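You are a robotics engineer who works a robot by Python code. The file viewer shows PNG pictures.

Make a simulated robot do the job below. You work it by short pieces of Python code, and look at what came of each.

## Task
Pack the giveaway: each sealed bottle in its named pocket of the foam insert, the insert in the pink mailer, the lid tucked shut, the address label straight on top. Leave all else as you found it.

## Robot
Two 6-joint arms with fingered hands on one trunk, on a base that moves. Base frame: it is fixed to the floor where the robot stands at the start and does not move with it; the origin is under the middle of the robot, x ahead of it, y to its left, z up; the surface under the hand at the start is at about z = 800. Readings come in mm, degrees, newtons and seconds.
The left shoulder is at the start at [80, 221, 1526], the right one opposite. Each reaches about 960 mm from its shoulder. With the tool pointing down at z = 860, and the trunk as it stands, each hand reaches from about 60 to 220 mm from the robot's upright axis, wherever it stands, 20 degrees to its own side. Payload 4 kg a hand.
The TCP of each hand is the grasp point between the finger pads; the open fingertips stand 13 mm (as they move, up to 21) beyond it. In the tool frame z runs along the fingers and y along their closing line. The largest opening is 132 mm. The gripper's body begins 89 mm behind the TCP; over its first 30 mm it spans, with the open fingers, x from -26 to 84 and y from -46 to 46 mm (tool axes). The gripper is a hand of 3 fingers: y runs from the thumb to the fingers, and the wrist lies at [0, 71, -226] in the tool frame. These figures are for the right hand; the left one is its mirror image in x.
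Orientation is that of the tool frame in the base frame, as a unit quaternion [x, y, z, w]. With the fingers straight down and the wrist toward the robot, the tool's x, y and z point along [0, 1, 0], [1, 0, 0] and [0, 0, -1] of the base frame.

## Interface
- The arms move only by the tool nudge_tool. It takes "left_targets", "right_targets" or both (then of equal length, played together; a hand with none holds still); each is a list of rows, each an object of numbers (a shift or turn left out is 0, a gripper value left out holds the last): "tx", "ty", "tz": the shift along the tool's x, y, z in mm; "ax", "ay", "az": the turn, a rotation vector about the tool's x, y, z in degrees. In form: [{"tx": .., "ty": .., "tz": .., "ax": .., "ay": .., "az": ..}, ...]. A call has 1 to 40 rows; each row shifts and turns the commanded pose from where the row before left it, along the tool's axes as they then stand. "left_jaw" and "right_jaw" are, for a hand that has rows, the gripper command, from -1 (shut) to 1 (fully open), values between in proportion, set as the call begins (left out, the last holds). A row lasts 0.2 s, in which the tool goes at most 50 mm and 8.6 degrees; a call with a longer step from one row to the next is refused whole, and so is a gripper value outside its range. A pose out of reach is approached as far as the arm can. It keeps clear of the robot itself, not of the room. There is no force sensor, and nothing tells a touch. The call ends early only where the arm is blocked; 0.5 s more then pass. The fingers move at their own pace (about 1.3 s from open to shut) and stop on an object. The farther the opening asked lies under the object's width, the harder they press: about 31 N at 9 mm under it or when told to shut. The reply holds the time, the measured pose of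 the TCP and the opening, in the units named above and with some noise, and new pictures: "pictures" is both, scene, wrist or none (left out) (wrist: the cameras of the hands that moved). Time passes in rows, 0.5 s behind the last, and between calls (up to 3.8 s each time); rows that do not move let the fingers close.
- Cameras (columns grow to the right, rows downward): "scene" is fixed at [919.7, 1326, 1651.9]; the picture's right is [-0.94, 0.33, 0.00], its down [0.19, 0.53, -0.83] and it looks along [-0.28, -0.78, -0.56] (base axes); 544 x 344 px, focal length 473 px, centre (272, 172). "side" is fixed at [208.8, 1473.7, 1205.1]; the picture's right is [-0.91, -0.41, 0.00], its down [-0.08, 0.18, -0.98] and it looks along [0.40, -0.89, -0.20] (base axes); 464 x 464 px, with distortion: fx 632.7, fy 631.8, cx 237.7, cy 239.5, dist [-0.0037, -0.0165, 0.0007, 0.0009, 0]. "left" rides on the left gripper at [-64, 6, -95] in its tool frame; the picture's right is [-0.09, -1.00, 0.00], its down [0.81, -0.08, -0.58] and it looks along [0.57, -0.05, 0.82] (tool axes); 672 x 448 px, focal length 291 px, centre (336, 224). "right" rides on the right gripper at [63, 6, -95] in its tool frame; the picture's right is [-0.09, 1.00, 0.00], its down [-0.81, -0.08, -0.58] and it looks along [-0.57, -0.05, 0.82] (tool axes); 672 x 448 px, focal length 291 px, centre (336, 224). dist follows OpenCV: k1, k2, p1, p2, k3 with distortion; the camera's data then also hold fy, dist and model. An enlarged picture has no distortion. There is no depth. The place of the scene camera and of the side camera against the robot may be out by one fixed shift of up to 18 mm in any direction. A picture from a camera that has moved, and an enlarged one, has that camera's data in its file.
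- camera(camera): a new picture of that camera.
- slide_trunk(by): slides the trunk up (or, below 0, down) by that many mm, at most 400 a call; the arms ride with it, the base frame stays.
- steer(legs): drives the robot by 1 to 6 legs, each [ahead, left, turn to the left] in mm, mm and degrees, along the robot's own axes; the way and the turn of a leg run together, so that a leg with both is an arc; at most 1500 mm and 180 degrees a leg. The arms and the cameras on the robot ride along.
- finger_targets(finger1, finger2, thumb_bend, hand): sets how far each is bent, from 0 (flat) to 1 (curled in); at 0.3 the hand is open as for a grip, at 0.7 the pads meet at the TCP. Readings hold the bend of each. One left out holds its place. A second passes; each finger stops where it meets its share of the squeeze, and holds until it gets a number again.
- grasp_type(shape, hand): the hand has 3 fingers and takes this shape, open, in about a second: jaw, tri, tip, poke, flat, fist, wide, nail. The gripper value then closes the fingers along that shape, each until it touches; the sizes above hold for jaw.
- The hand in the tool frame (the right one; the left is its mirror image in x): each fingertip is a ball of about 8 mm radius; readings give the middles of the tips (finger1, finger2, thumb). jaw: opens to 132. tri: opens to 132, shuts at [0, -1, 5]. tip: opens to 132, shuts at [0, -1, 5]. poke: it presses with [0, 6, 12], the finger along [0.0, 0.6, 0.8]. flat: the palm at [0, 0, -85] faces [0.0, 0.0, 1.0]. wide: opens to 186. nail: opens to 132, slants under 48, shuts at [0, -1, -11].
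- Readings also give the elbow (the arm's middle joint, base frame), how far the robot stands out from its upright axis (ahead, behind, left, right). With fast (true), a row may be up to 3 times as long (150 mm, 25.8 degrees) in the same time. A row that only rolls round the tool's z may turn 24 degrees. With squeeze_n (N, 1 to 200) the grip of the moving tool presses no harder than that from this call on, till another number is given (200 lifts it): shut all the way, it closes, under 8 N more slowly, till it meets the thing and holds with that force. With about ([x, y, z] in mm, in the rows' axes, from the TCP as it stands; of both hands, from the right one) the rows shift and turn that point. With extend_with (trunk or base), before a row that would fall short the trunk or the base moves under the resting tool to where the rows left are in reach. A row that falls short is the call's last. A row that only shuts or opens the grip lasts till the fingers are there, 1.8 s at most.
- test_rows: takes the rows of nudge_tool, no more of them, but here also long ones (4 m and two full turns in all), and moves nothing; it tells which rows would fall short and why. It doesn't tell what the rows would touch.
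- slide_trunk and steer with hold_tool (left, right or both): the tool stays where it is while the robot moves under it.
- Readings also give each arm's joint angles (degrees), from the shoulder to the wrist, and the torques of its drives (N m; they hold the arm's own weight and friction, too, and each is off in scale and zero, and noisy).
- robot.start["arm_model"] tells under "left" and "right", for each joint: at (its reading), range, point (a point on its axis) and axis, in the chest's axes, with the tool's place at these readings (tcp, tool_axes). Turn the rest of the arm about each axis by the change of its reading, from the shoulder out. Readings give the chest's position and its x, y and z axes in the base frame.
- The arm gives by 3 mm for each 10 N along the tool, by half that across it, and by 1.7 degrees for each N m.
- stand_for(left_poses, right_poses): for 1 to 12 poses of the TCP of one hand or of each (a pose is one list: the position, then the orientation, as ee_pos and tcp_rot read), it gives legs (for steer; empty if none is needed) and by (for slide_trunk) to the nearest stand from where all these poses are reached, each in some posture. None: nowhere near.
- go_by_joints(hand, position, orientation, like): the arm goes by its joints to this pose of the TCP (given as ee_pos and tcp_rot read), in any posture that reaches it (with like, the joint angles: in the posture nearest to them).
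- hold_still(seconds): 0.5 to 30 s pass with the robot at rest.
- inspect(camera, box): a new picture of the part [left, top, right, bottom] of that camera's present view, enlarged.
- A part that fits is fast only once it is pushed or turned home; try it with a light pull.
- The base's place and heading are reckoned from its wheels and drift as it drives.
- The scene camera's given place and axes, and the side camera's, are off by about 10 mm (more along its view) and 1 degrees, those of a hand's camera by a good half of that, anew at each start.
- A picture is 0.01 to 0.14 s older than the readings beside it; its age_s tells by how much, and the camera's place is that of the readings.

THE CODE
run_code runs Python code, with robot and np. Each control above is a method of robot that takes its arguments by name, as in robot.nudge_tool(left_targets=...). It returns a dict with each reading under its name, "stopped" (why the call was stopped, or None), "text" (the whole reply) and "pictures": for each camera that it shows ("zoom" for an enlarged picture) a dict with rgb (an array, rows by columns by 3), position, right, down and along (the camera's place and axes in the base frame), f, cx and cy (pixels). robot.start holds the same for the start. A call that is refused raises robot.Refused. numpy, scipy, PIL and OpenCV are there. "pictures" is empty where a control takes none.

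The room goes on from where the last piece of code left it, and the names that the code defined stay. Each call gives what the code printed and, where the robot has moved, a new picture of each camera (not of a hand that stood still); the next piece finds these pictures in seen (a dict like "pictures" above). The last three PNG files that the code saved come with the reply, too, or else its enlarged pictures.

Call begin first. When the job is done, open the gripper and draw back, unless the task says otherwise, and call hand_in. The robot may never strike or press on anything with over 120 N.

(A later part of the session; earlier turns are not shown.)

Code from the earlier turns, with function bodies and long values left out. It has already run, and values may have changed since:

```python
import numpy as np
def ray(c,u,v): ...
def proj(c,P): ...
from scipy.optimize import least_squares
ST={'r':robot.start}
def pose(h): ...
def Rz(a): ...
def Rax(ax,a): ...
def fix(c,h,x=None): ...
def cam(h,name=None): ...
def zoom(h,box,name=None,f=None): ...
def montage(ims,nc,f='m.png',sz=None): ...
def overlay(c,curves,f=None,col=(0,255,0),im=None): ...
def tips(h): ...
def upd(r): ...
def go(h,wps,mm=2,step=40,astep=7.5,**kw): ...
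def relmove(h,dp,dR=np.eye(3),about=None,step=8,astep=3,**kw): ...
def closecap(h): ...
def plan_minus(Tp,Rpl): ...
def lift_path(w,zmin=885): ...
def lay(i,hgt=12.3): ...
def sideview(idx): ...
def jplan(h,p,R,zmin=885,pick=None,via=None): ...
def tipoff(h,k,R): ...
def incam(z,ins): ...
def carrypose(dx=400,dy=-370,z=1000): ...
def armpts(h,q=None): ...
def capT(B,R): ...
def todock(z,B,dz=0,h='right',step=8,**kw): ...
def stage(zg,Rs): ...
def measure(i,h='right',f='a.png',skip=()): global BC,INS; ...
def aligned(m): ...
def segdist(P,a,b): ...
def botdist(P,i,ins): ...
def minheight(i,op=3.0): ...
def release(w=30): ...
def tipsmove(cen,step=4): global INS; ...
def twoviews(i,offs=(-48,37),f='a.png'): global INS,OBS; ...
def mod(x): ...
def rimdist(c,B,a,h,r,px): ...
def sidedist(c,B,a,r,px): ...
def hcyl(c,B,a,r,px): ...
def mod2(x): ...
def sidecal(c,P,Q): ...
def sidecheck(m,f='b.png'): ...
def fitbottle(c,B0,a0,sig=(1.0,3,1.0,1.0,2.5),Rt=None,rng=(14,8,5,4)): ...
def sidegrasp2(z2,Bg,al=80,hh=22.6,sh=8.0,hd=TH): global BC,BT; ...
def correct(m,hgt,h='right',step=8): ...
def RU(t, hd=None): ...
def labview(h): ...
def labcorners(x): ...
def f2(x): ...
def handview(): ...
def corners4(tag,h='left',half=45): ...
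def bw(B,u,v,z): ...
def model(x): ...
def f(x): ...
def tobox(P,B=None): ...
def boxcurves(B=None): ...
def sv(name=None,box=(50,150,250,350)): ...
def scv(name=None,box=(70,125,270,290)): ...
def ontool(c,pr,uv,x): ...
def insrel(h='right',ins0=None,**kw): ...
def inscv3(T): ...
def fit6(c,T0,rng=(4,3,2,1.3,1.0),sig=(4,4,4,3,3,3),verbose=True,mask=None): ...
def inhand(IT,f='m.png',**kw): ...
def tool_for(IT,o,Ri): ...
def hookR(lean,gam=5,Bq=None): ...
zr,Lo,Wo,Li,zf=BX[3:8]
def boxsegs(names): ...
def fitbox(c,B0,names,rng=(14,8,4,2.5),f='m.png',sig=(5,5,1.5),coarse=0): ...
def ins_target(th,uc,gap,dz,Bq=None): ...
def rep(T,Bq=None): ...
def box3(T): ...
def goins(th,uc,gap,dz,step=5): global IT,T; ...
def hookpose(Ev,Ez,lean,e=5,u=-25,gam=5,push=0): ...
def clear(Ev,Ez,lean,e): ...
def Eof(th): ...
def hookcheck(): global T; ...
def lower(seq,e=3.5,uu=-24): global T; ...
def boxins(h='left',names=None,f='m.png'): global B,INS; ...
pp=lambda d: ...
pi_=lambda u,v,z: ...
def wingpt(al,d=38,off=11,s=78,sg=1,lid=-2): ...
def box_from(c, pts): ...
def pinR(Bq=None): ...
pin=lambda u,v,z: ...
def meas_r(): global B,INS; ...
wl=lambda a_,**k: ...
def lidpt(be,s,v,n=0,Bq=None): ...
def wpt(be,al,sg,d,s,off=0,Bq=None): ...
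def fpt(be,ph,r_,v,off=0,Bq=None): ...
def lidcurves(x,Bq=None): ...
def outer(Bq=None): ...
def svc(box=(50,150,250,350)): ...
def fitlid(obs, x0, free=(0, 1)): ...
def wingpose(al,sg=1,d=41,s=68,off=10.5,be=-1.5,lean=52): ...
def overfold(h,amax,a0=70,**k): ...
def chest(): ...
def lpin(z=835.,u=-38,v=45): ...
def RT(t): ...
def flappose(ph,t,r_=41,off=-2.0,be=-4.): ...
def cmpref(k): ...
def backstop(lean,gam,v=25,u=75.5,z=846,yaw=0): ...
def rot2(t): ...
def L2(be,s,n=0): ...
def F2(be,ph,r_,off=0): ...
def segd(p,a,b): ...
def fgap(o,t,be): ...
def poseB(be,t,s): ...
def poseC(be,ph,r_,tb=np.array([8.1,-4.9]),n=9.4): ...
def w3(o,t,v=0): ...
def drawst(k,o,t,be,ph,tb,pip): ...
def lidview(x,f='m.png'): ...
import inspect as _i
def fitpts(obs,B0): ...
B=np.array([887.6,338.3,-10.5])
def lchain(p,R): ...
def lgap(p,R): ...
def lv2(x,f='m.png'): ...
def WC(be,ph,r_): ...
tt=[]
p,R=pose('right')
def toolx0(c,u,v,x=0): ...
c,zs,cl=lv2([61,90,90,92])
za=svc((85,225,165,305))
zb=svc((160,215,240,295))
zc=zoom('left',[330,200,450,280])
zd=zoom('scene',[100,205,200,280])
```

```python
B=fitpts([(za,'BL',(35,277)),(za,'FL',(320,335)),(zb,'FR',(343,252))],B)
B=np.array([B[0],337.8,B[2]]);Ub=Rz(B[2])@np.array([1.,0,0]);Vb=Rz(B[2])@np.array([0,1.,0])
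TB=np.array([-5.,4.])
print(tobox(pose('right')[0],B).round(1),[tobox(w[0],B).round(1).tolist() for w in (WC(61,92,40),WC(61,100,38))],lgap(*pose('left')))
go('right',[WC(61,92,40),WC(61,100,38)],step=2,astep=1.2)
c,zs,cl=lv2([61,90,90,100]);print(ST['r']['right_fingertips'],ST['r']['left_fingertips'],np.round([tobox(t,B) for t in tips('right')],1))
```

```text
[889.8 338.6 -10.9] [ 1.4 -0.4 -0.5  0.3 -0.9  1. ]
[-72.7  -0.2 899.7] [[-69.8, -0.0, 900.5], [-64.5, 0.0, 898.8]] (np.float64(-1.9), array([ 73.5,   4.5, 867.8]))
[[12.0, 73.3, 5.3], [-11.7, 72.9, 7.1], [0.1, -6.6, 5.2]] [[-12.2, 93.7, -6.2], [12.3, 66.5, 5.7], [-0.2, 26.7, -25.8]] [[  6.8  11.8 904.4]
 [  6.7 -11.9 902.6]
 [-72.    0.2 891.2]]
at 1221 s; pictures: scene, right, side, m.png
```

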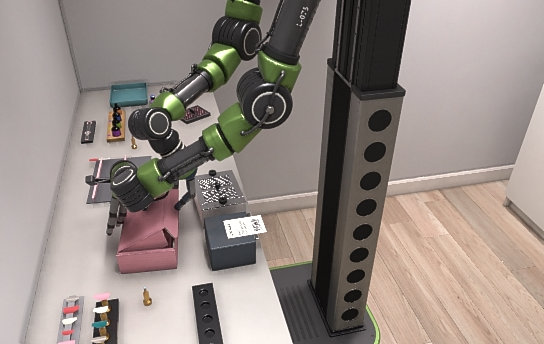

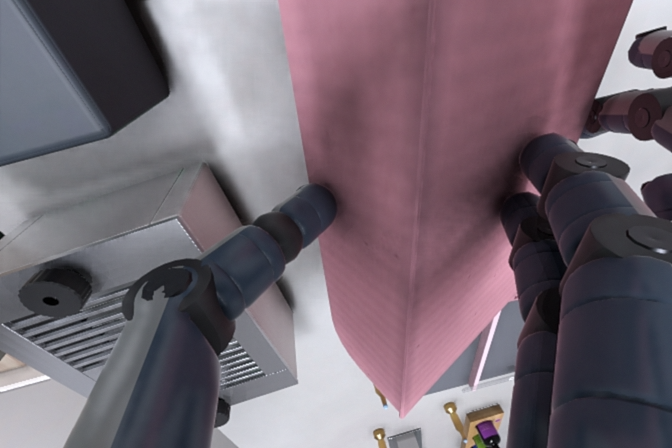

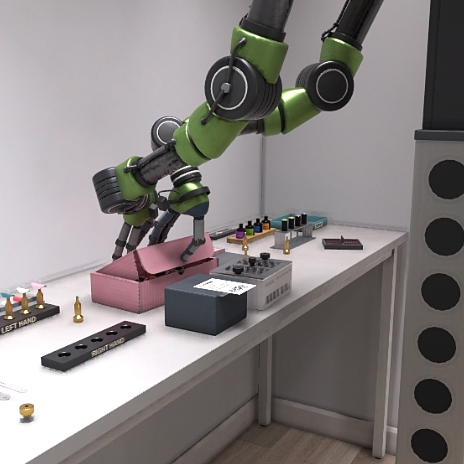

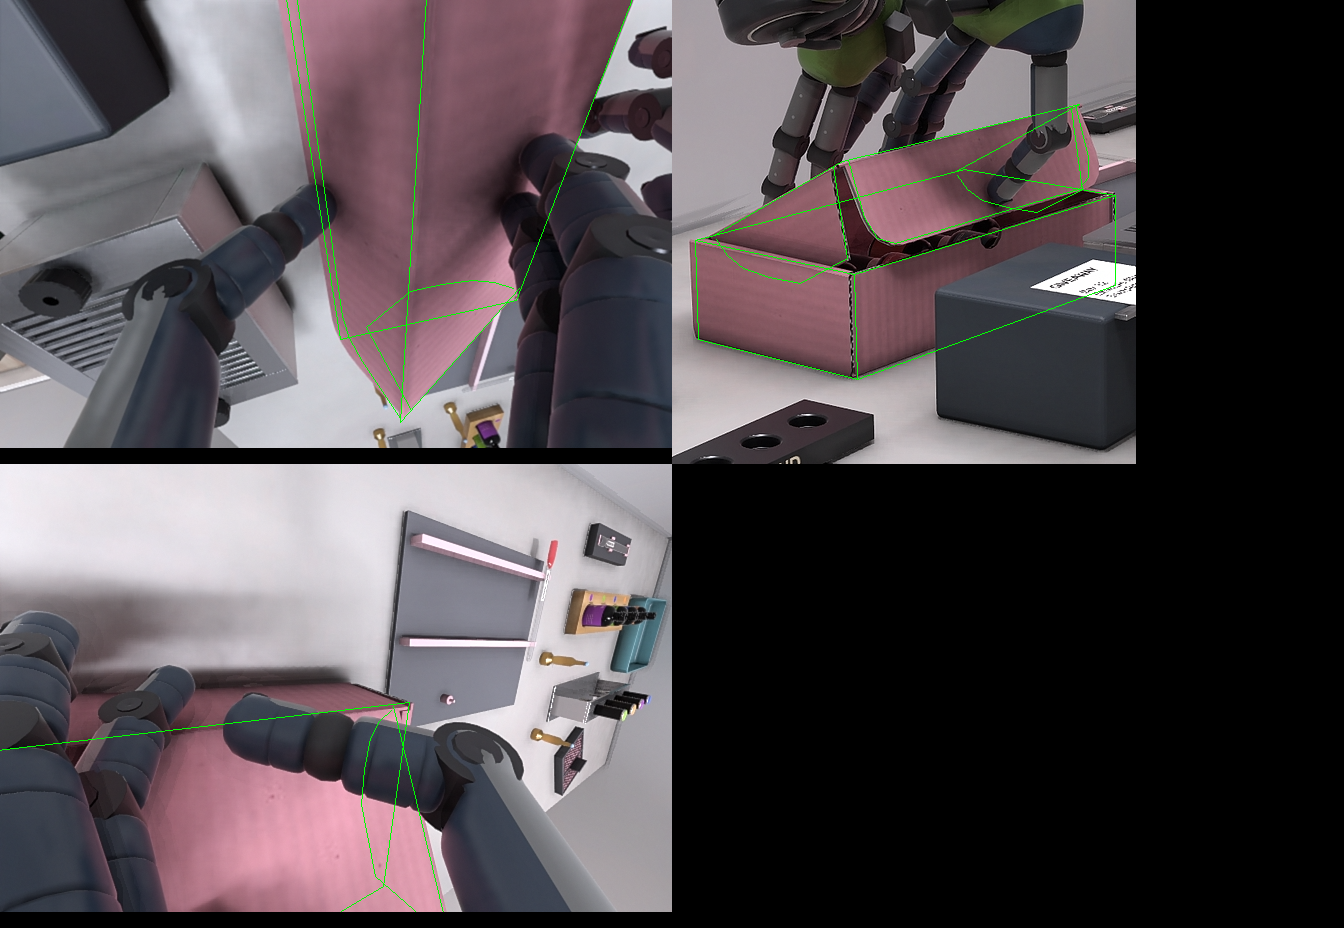

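```python
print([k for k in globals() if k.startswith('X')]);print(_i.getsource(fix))
za=svc((85,225,165,305));zb=svc((160,215,240,295));zd=zoom('scene',[110,215,200,275])
montage([overlay(za,[]),overlay(zb,[]),overlay(zd,[])],2,'m.png')
```

```text
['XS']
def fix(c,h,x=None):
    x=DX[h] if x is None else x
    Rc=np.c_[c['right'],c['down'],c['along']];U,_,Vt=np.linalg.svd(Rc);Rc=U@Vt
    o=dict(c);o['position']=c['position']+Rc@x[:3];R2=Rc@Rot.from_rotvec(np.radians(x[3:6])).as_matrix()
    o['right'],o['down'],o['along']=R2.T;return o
at 1221 s; pictures: m.png
```

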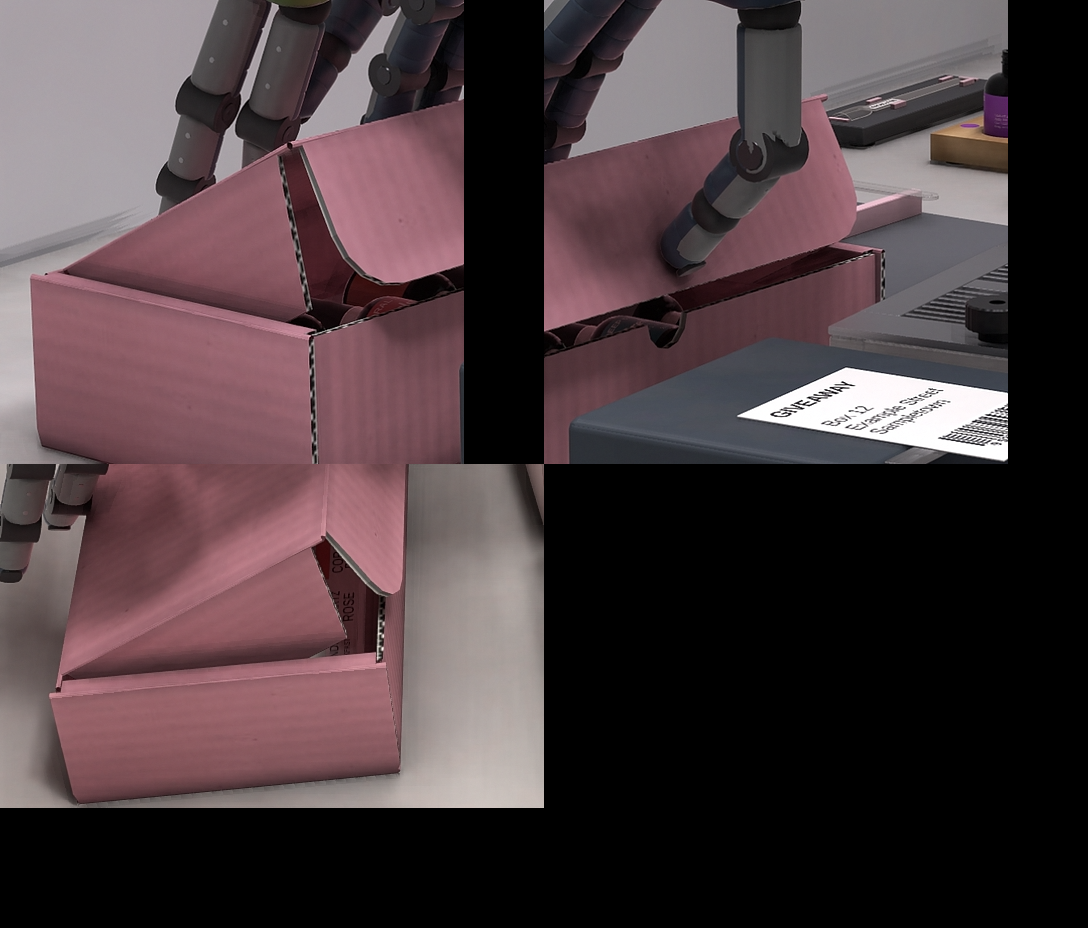

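```python
B=fitpts([(za,'BL',(31,276)),(za,'FL',(315,334)),(zb,'FR',(341,252))],B);B=np.array([B[0],337.8,B[2]])
ob=[((Wo/2,Lo/2,zr),(50,230)),((-Wo/2,Lo/2,zr),(386,201)),((-Wo/2,Lo/2,800.5),(400,309)),((Wo/2,Lo/2,800.5),(75,339))]
o=least_squares(lambda x:np.r_[np.concatenate([proj(fix(zd,None,x),bw(B,*P))-q for P,q in ob]),x[:3]/10,x[3:]/1.],np.zeros(6));XC=o.x;print(XC.round(2),o.fun.round(1))
zdc=fix(zd,None,XC)
x=fitlid([(zdc,'lid',(128.5,115),(324,73)),(za,'lid',(128.5,115),(290,147)),(zb,'lid',(128.5,-115),(283,99)),(zdc,'f',(55,90,1.3),(405,100),(55,0,1.3)),(za,'f',(55,90),(420,277),(55,0)),(zb,'f',(55,90),(200,263),(55,0)),(c,'f',(55,90,1.3),(290,60),(55,0,1.3)),(c,'f',(55,90,1.3),(328,280),(55,0,1.3))],[62,90,90,95],free=(0,3))
print(F2(x[0],x[3],55),tobox(pose('right')[0],B),np.round([tobox(t,B) for t in tips('right')],1),F2(x[0],x[3],38,10.4))
montage([overlay(za,outer()+lidcurves(x)),overlay(zb,outer()+lidcurves(x)),overlay(zdc,outer()+lidcurves(x)),overlay(c,outer()+lidcurves(x))],2,'m.png')
```

```text
[891.1 338.4 -11.2] [ 1.6 -0.4 -0.6  0.4 -1.   1. ]
[-3.7 -6.   3.9 -0.5  0.6 -0.9] [ 0.  -0.5 -0.5 -0.6  0.   0.6  0.5  0.5 -0.4 -0.6  0.4 -0.5  0.6 -0.9]
angles [61.8 90.  90.  91.1] res mm [-0.8 -0.6  1.9 -1.5 -1.8  0.5  1.7  0.5 -2.5 -1.7 -1.4]
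[-72.5 876.1] [-67.7  -0.5 897.4] [[  5.4  11.6 904.4]
 [  5.4 -12.1 902.6]
 [-73.4  -0.5 891.2]] [-74. 896.]
at 1221 s; pictures: m.png
```

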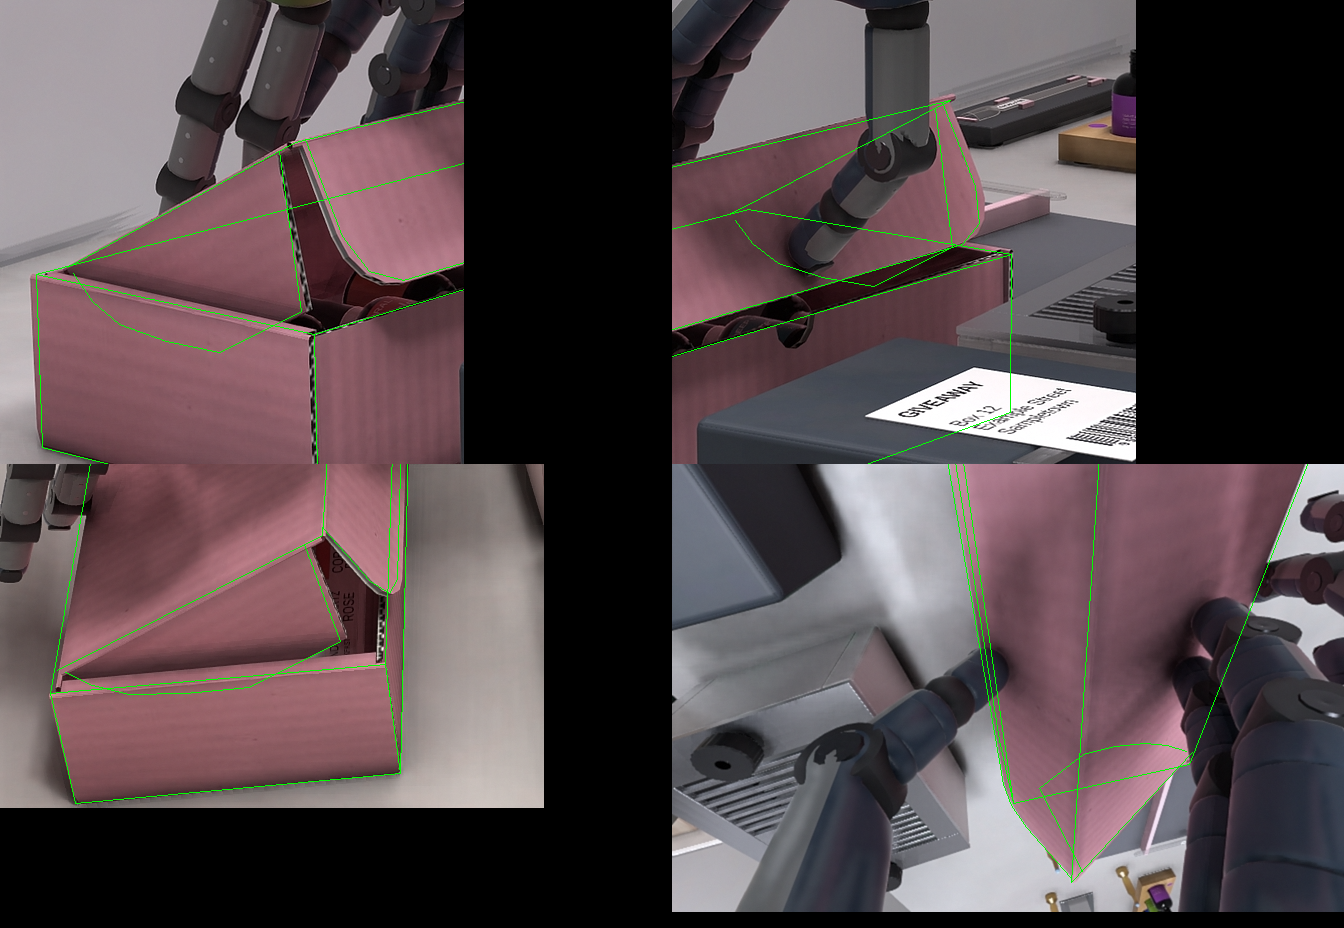

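```python
Ub=Rz(B[2])@np.array([1.,0,0]);Vb=Rz(B[2])@np.array([0,1.,0])
def rmove(du,dz,dt=0,about=None,step=1.5,astep=0.8):
    p,R=pose('right');ab=tips('right')[2] if about is None else about
    return relmove('right',Ub*du+np.array([0,0,dz]),Rax(Vb,-dt),about=ab,step=step,astep=astep)
# sign check: dt>0 must raise the fingertips
p,R=pose('right');th=tips('right')[2];print((Rax(Vb,-3)@(tips('right')[0]-th))[2]-(tips('right')[0]-th)[2])
def lv3(x):
    upd(robot.hold_still(seconds=0.5));global c,za,zb,zdc
    c=cam('right');za=svc((85,225,165,305));zb=svc((160,215,240,295));zdc=fix(zoom('scene',[110,215,200,275]),None,XC)
    montage([overlay(za,outer()+lidcurves(x)[:1]+lidcurves(x)[3:]),overlay(zb,outer()+lidcurves(x)[:1]+lidcurves(x)[3:]),overlay(zdc,[]),overlay(zdc,outer()+lidcurves(x))],2,'m.png')
    print(ST['r']['right_fingertips'],ST['r']['left_fingertips'],np.round([tobox(t,B) for t in tips('right')],1).tolist())
rmove(9,-0.5,-3.2)
lv3([62,90,90,103])
```

```text
4.104421584755428
[[12.7, 74.6, 5.2], [-12.6, 73.3, 6.4], [-0.7, -8.3, 5.8]] [[-12.2, 93.7, -6.2], [12.1, 70.5, 4.0], [-0.2, 26.7, -25.8]] [[15.0, 12.4, 902.1], [13.9, -12.9, 900.8], [-67.3, -1.2, 892.0]]
at 1223 s; pictures: scene, right, side, m.png
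```

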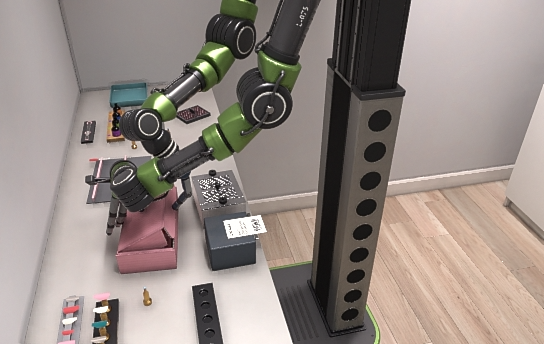

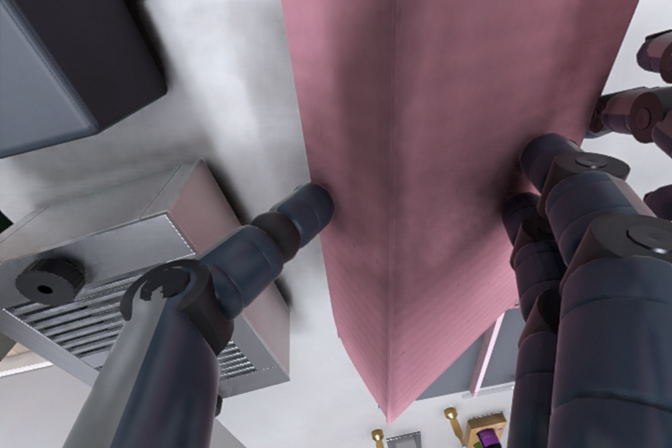

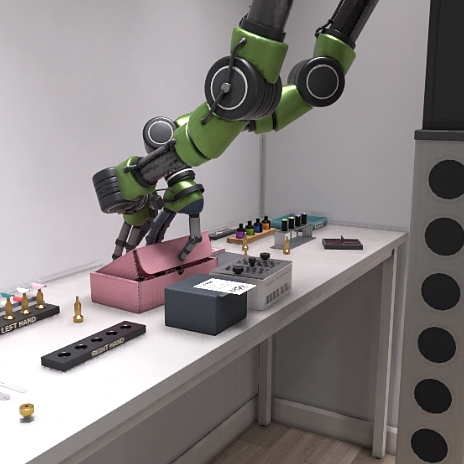

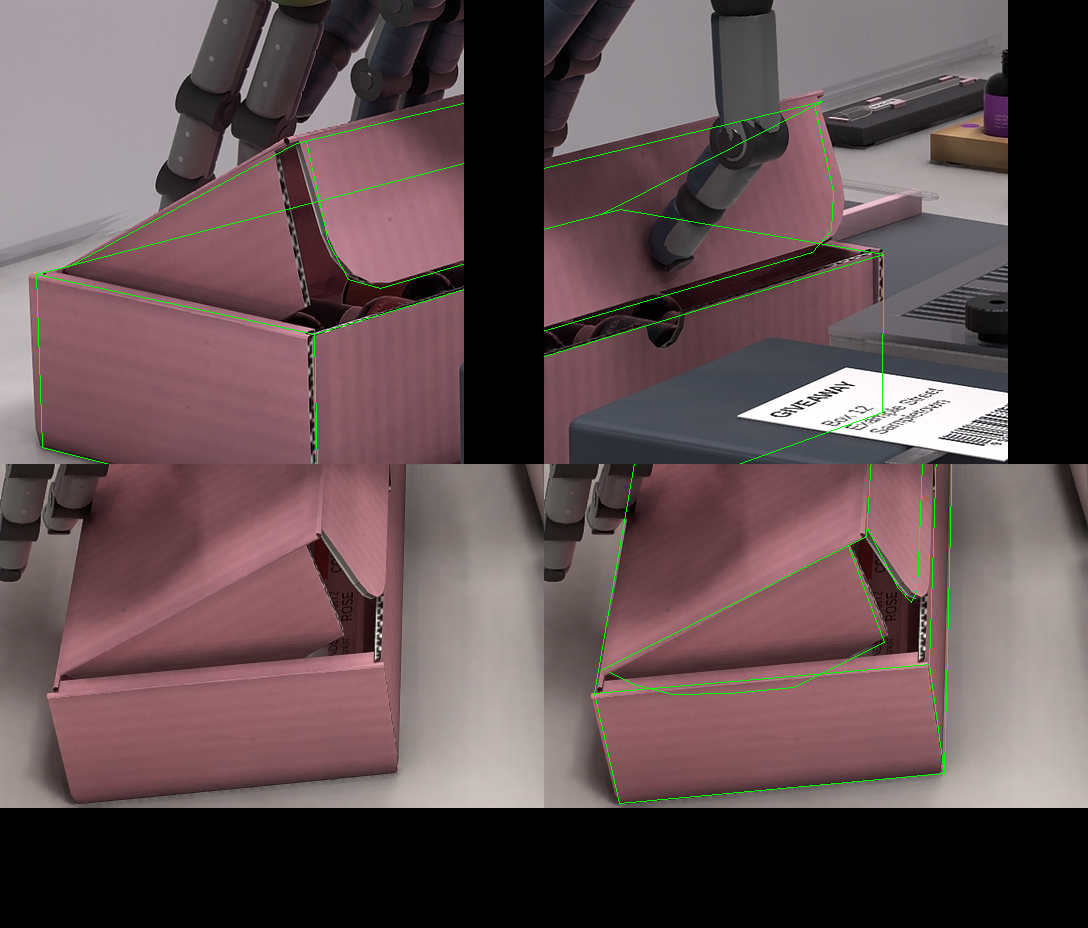

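```python
rmove(5.5,-1,-2.0)
lv3([62,90,90,103])
ze=fix(zoom('scene',[150,205,195,250]),None,XC);overlay(ze,[],'a.png')
```

```text
[[12.7, 74.6, 5.2], [-11.8, 74.1, 5.5], [0.0, -9.8, 6.3]] [[-12.2, 93.7, -6.2], [12.2, 69.4, 6.1], [-0.2, 26.7, -25.8]] [[21.6, 12.7, 897.6], [21.2, -11.8, 897.3], [-62.3, -0.2, 889.3]]
at 1225 s; pictures: scene, right, side, m.png, a.png
```

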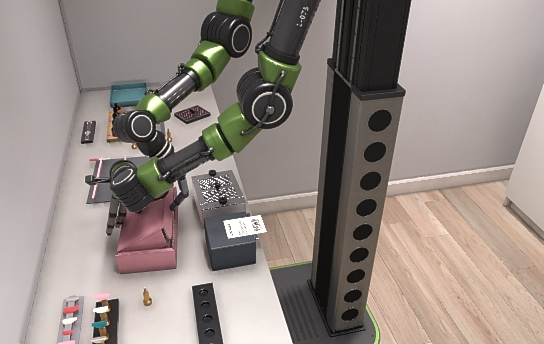

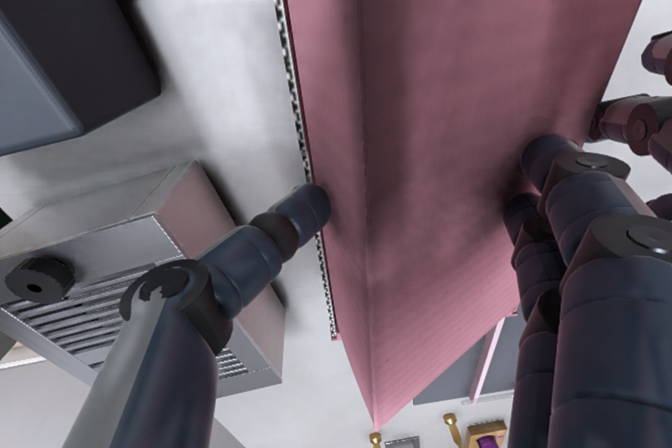

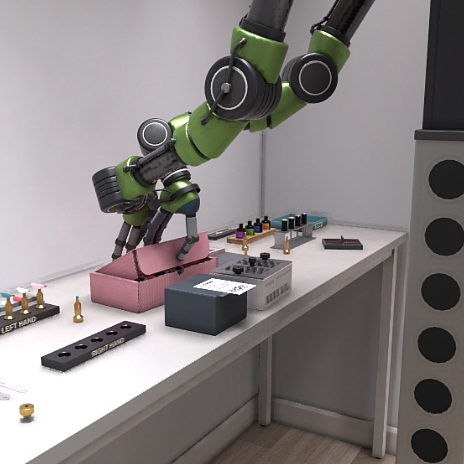

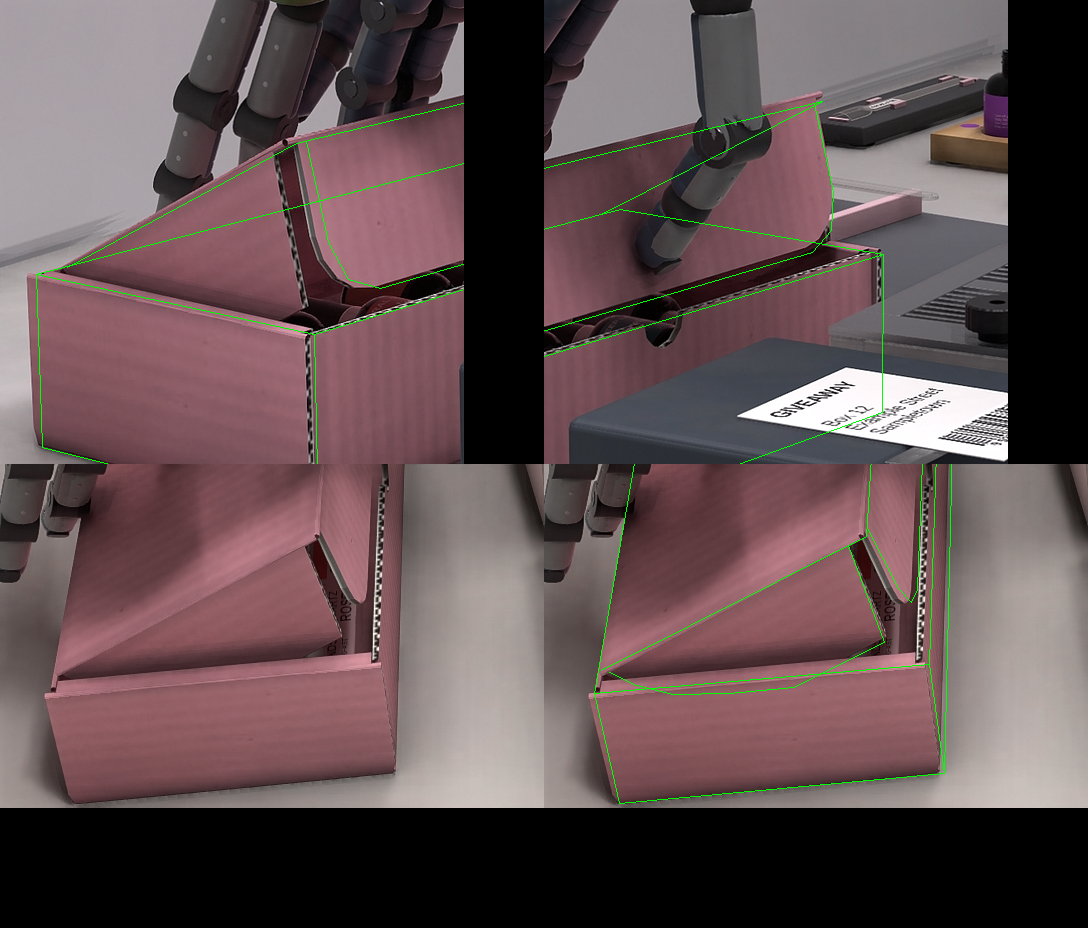

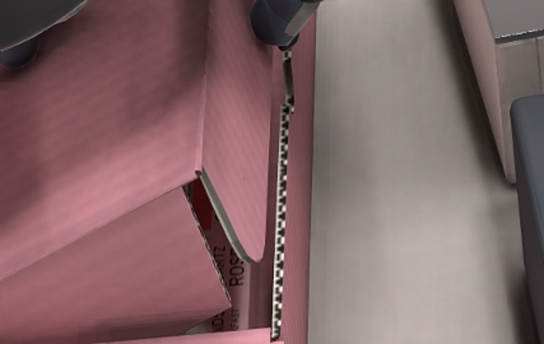

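```python
B=B+np.r_[1.5*Ub[:2],-0.1]
rmove(0,0,6.0,about=bw(B,65.8,0,864.3),step=1.5,astep=0.7)
lv3([67.5,90,90,104])
```

```text
[[12.7, 74.6, 5.2], [-12.5, 75.5, 6.2], [0.7, -8.3, 6.5]] [[-12.2, 93.7, -6.2], [11.8, 67.3, 5.3], [-0.2, 26.7, -25.8]] [[16.9, 12.8, 891.5], [18.1, -12.4, 890.8], [-64.3, 0.5, 875.0]]
at 1228 s; pictures: scene, right, side, m.png
```

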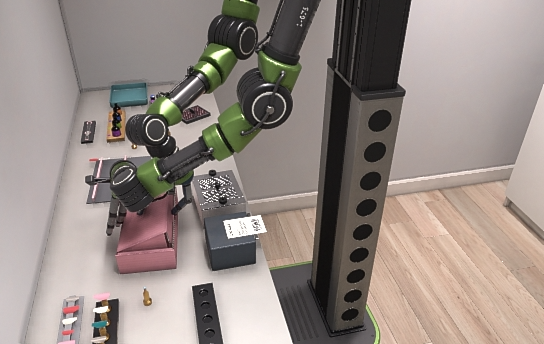

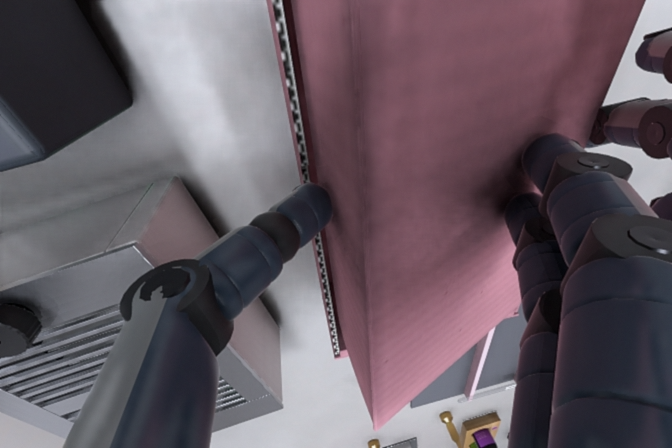

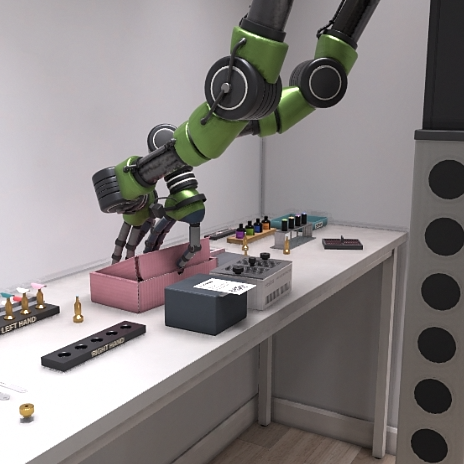

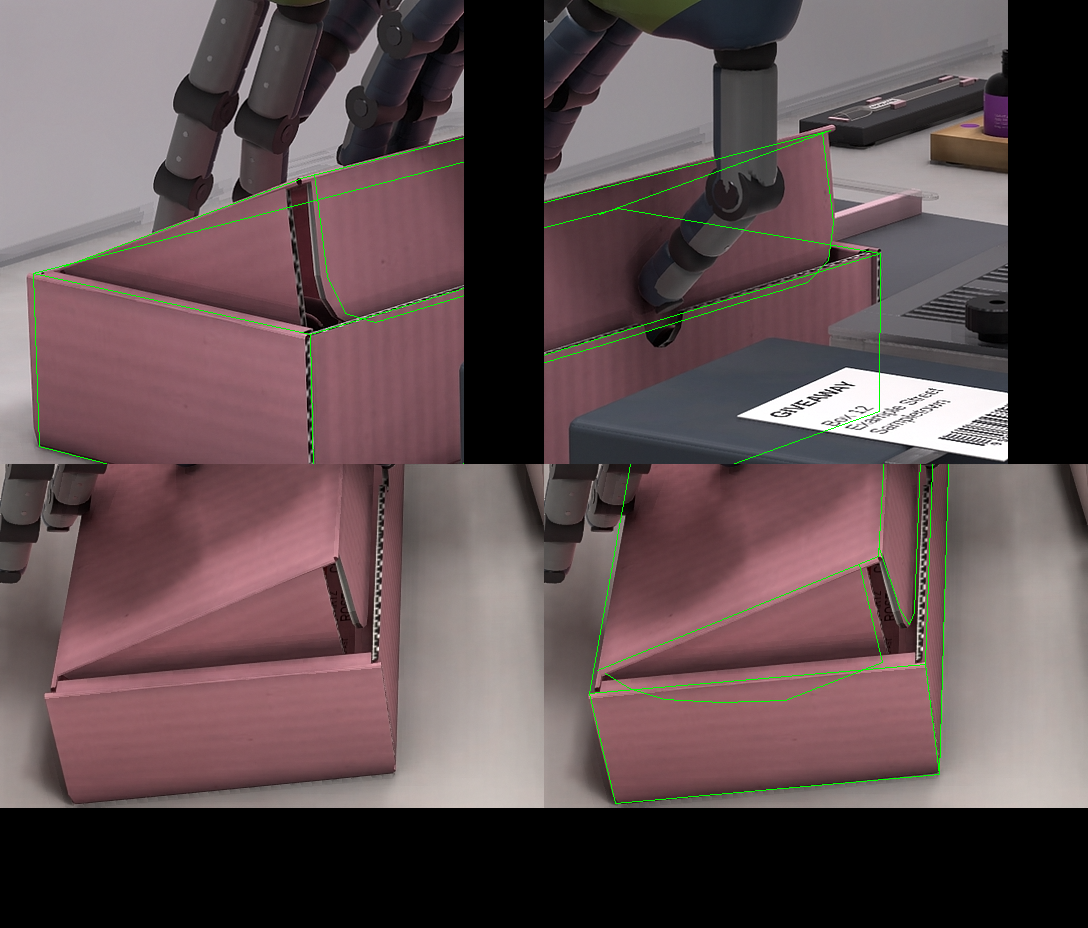

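```python
rmove(-2.5,-1.5,-1.3,step=1,astep=0.5)
lv3([71,90,90,102])
```

```text
[[12.3, 74.0, 4.2], [-12.1, 75.5, 6.3], [0.4, -9.3, 5.7]] [[-12.2, 93.7, -6.2], [12.4, 68.7, 4.4], [-0.2, 26.7, -25.8]] [[15.7, 12.6, 890.0], [17.5, -11.8, 888.2], [-66.2, 0.5, 874.5]]
at 1230 s; pictures: scene, side, m.png
```

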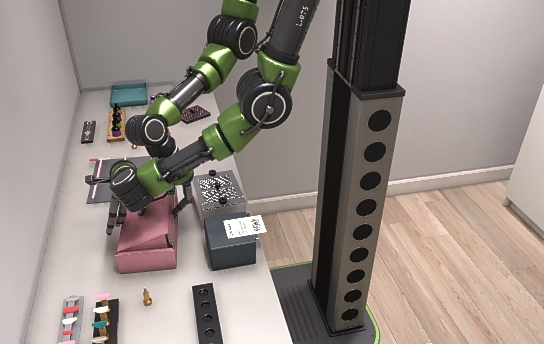

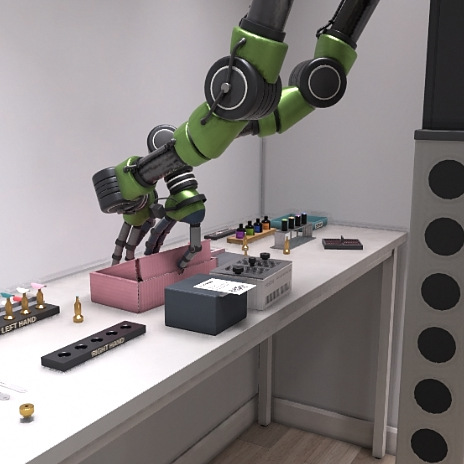

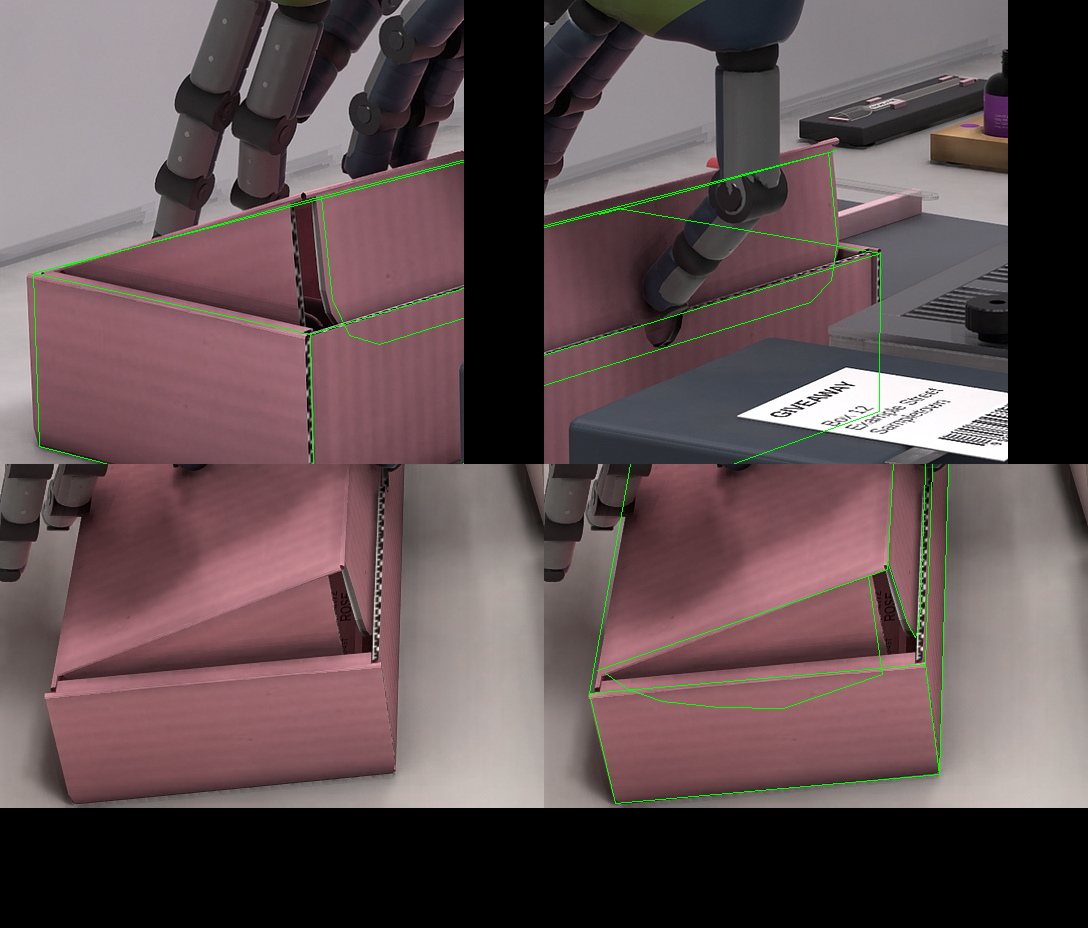

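```python
ft=tips('right')[:2].mean(0)
rmove(0,-0.5,-4,about=ft,step=1.5,astep=1)
r=upd(robot.finger_targets(thumb_bend=0.62,hand='right'))
lv3([70,90,90,100]);p,R=pose('right');print(np.degrees(np.arctan2(R[:,2]@Ub,-R[2,2])))
```

```text
[[12.4, 72.3, 5.6], [-12.0, 76.2, 6.2], [0.1, -22.8, 5.3]] [[-12.2, 93.7, -6.2], [12.3, 65.6, 5.9], [-0.2, 26.7, -25.8]] [[14.4, 10.6, 888.1], [18.3, -13.8, 887.8], [-80.3, -1.6, 879.8]]
5.194113075164658
at 1234 s; pictures: scene, right, side, m.png
```

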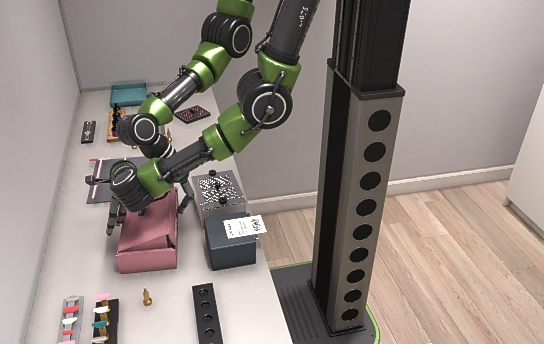

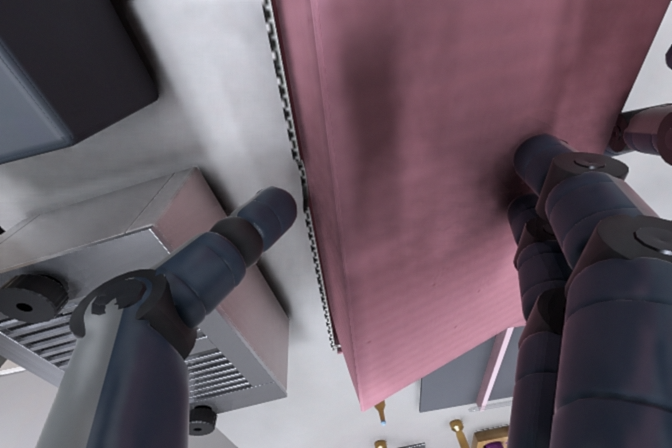

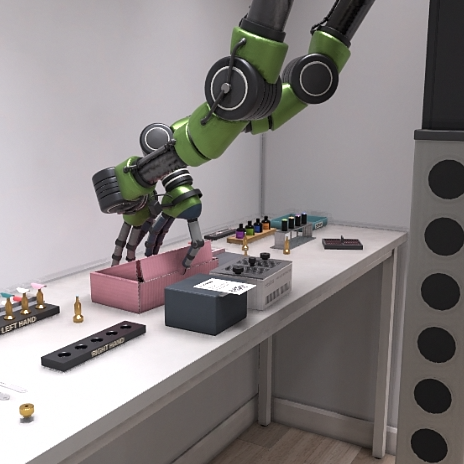

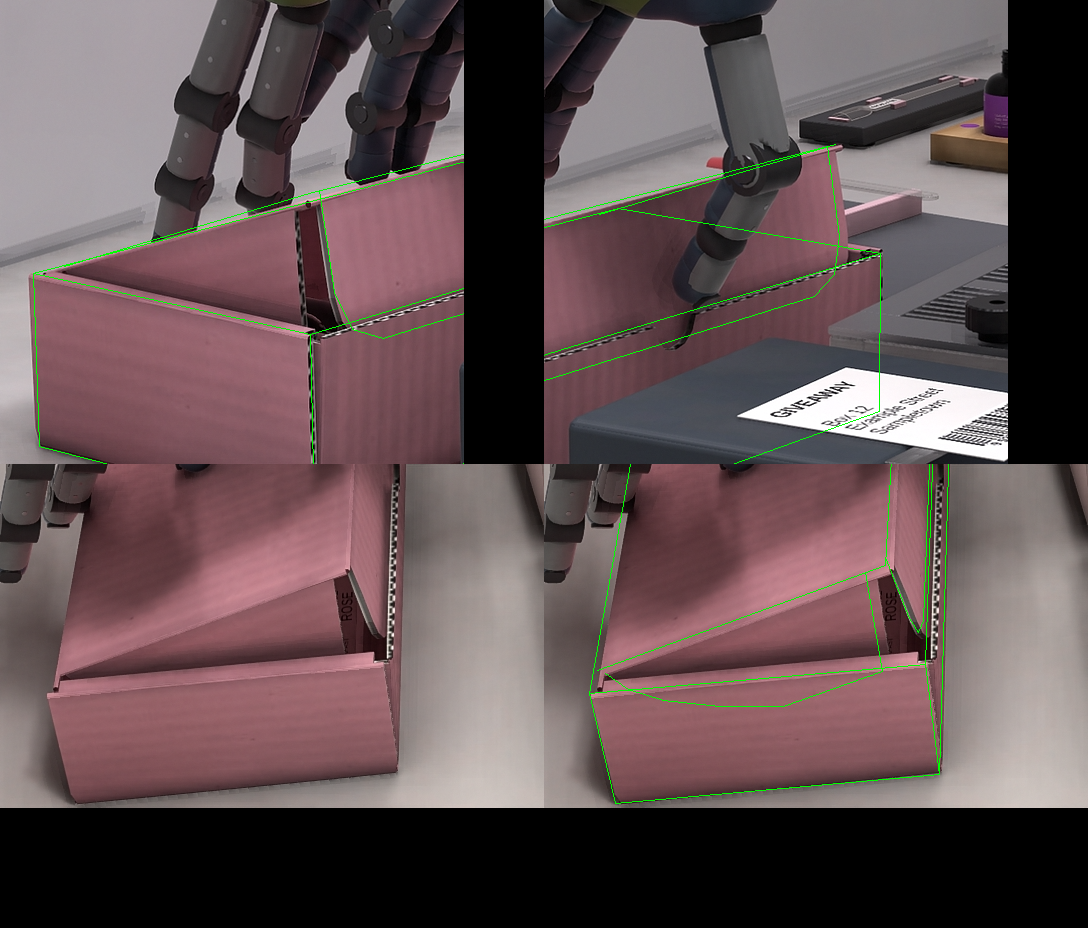

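```python
print(ST['r']['right_joint torques'] if 'right_joint torques' in ST['r'] else [k for k in ST['r'] if 'right' in k])
ft=tips('right')[:2].mean(0)
rmove(-2.5,-8,-3,about=ft,step=1.2,astep=0.6)
lv3([81,90,90,93])
```

```text
[-1.93, 12.95, -0.43, 5.47, 0.86, -0.39, 0.25]
[[12.4, 72.3, 5.6], [-12.8, 75.9, 5.2], [0.1, -22.8, 5.3]] [[-12.2, 93.7, -6.2], [11.8, 66.1, 6.3], [-0.2, 26.7, -25.8]] [[11.7, 11.5, 879.2], [15.2, -13.8, 879.8], [-83.4, -0.6, 875.2]]
at 1236 s; pictures: scene, right, side, m.png
```

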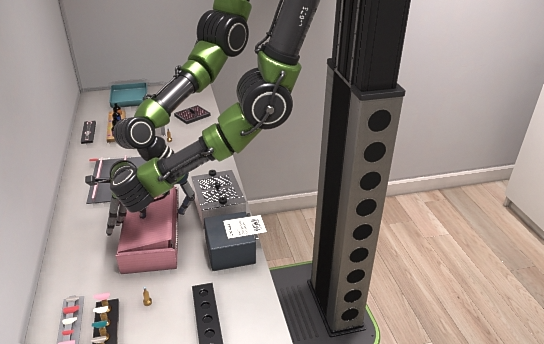

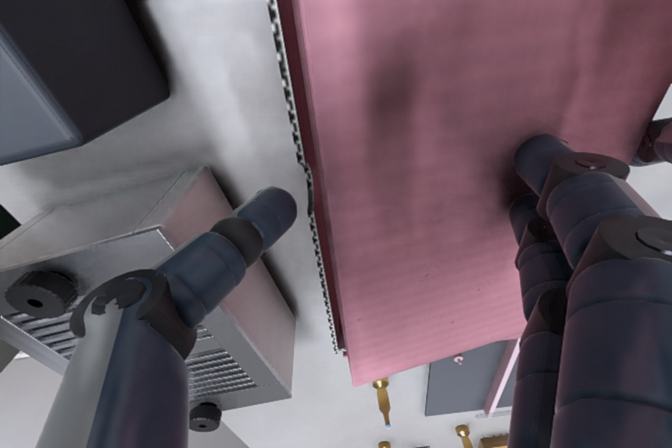

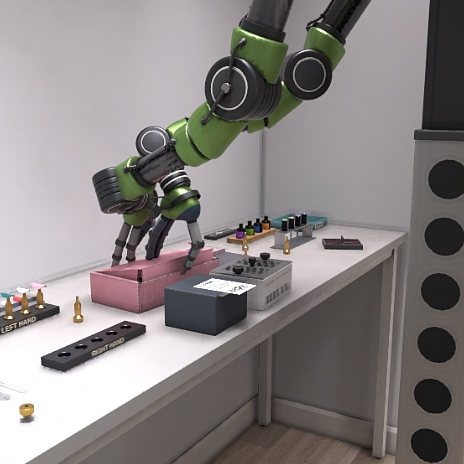

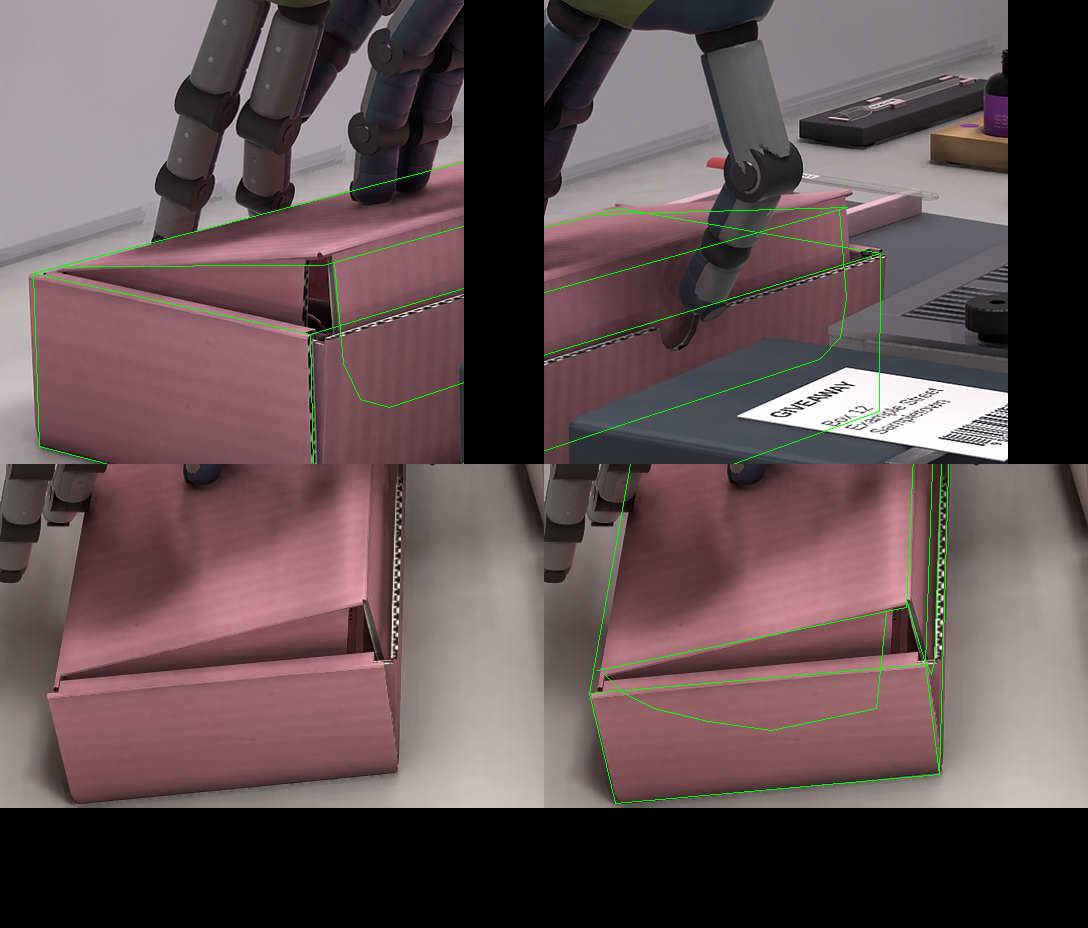

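```python
print(ST['r']['right_joint torques'])
ft=tips('right')[:2].mean(0)
rmove(-1.3,-6.5,-2,about=ft,step=1.2,astep=0.6)
lv3([87,90,90,90]);print(ST['r']['right_joint torques'])
```

```text
[-2.03, 13.36, -0.36, 4.9, 0.89, -0.19, 0.05]
[[11.9, 71.1, 5.6], [-12.0, 75.5, 5.9], [0.1, -22.8, 5.3]] [[-12.2, 93.7, -6.2], [11.8, 74.0, 4.6], [-0.2, 26.7, -25.8]] [[10.1, 11.0, 873.5], [14.6, -12.9, 873.3], [-83.7, -1.0, 873.0]]
[-1.79, 14.03, -0.28, 6.1, 0.71, 0.0, 0.08]
at 1238 s; pictures: scene, right, side, m.png
```

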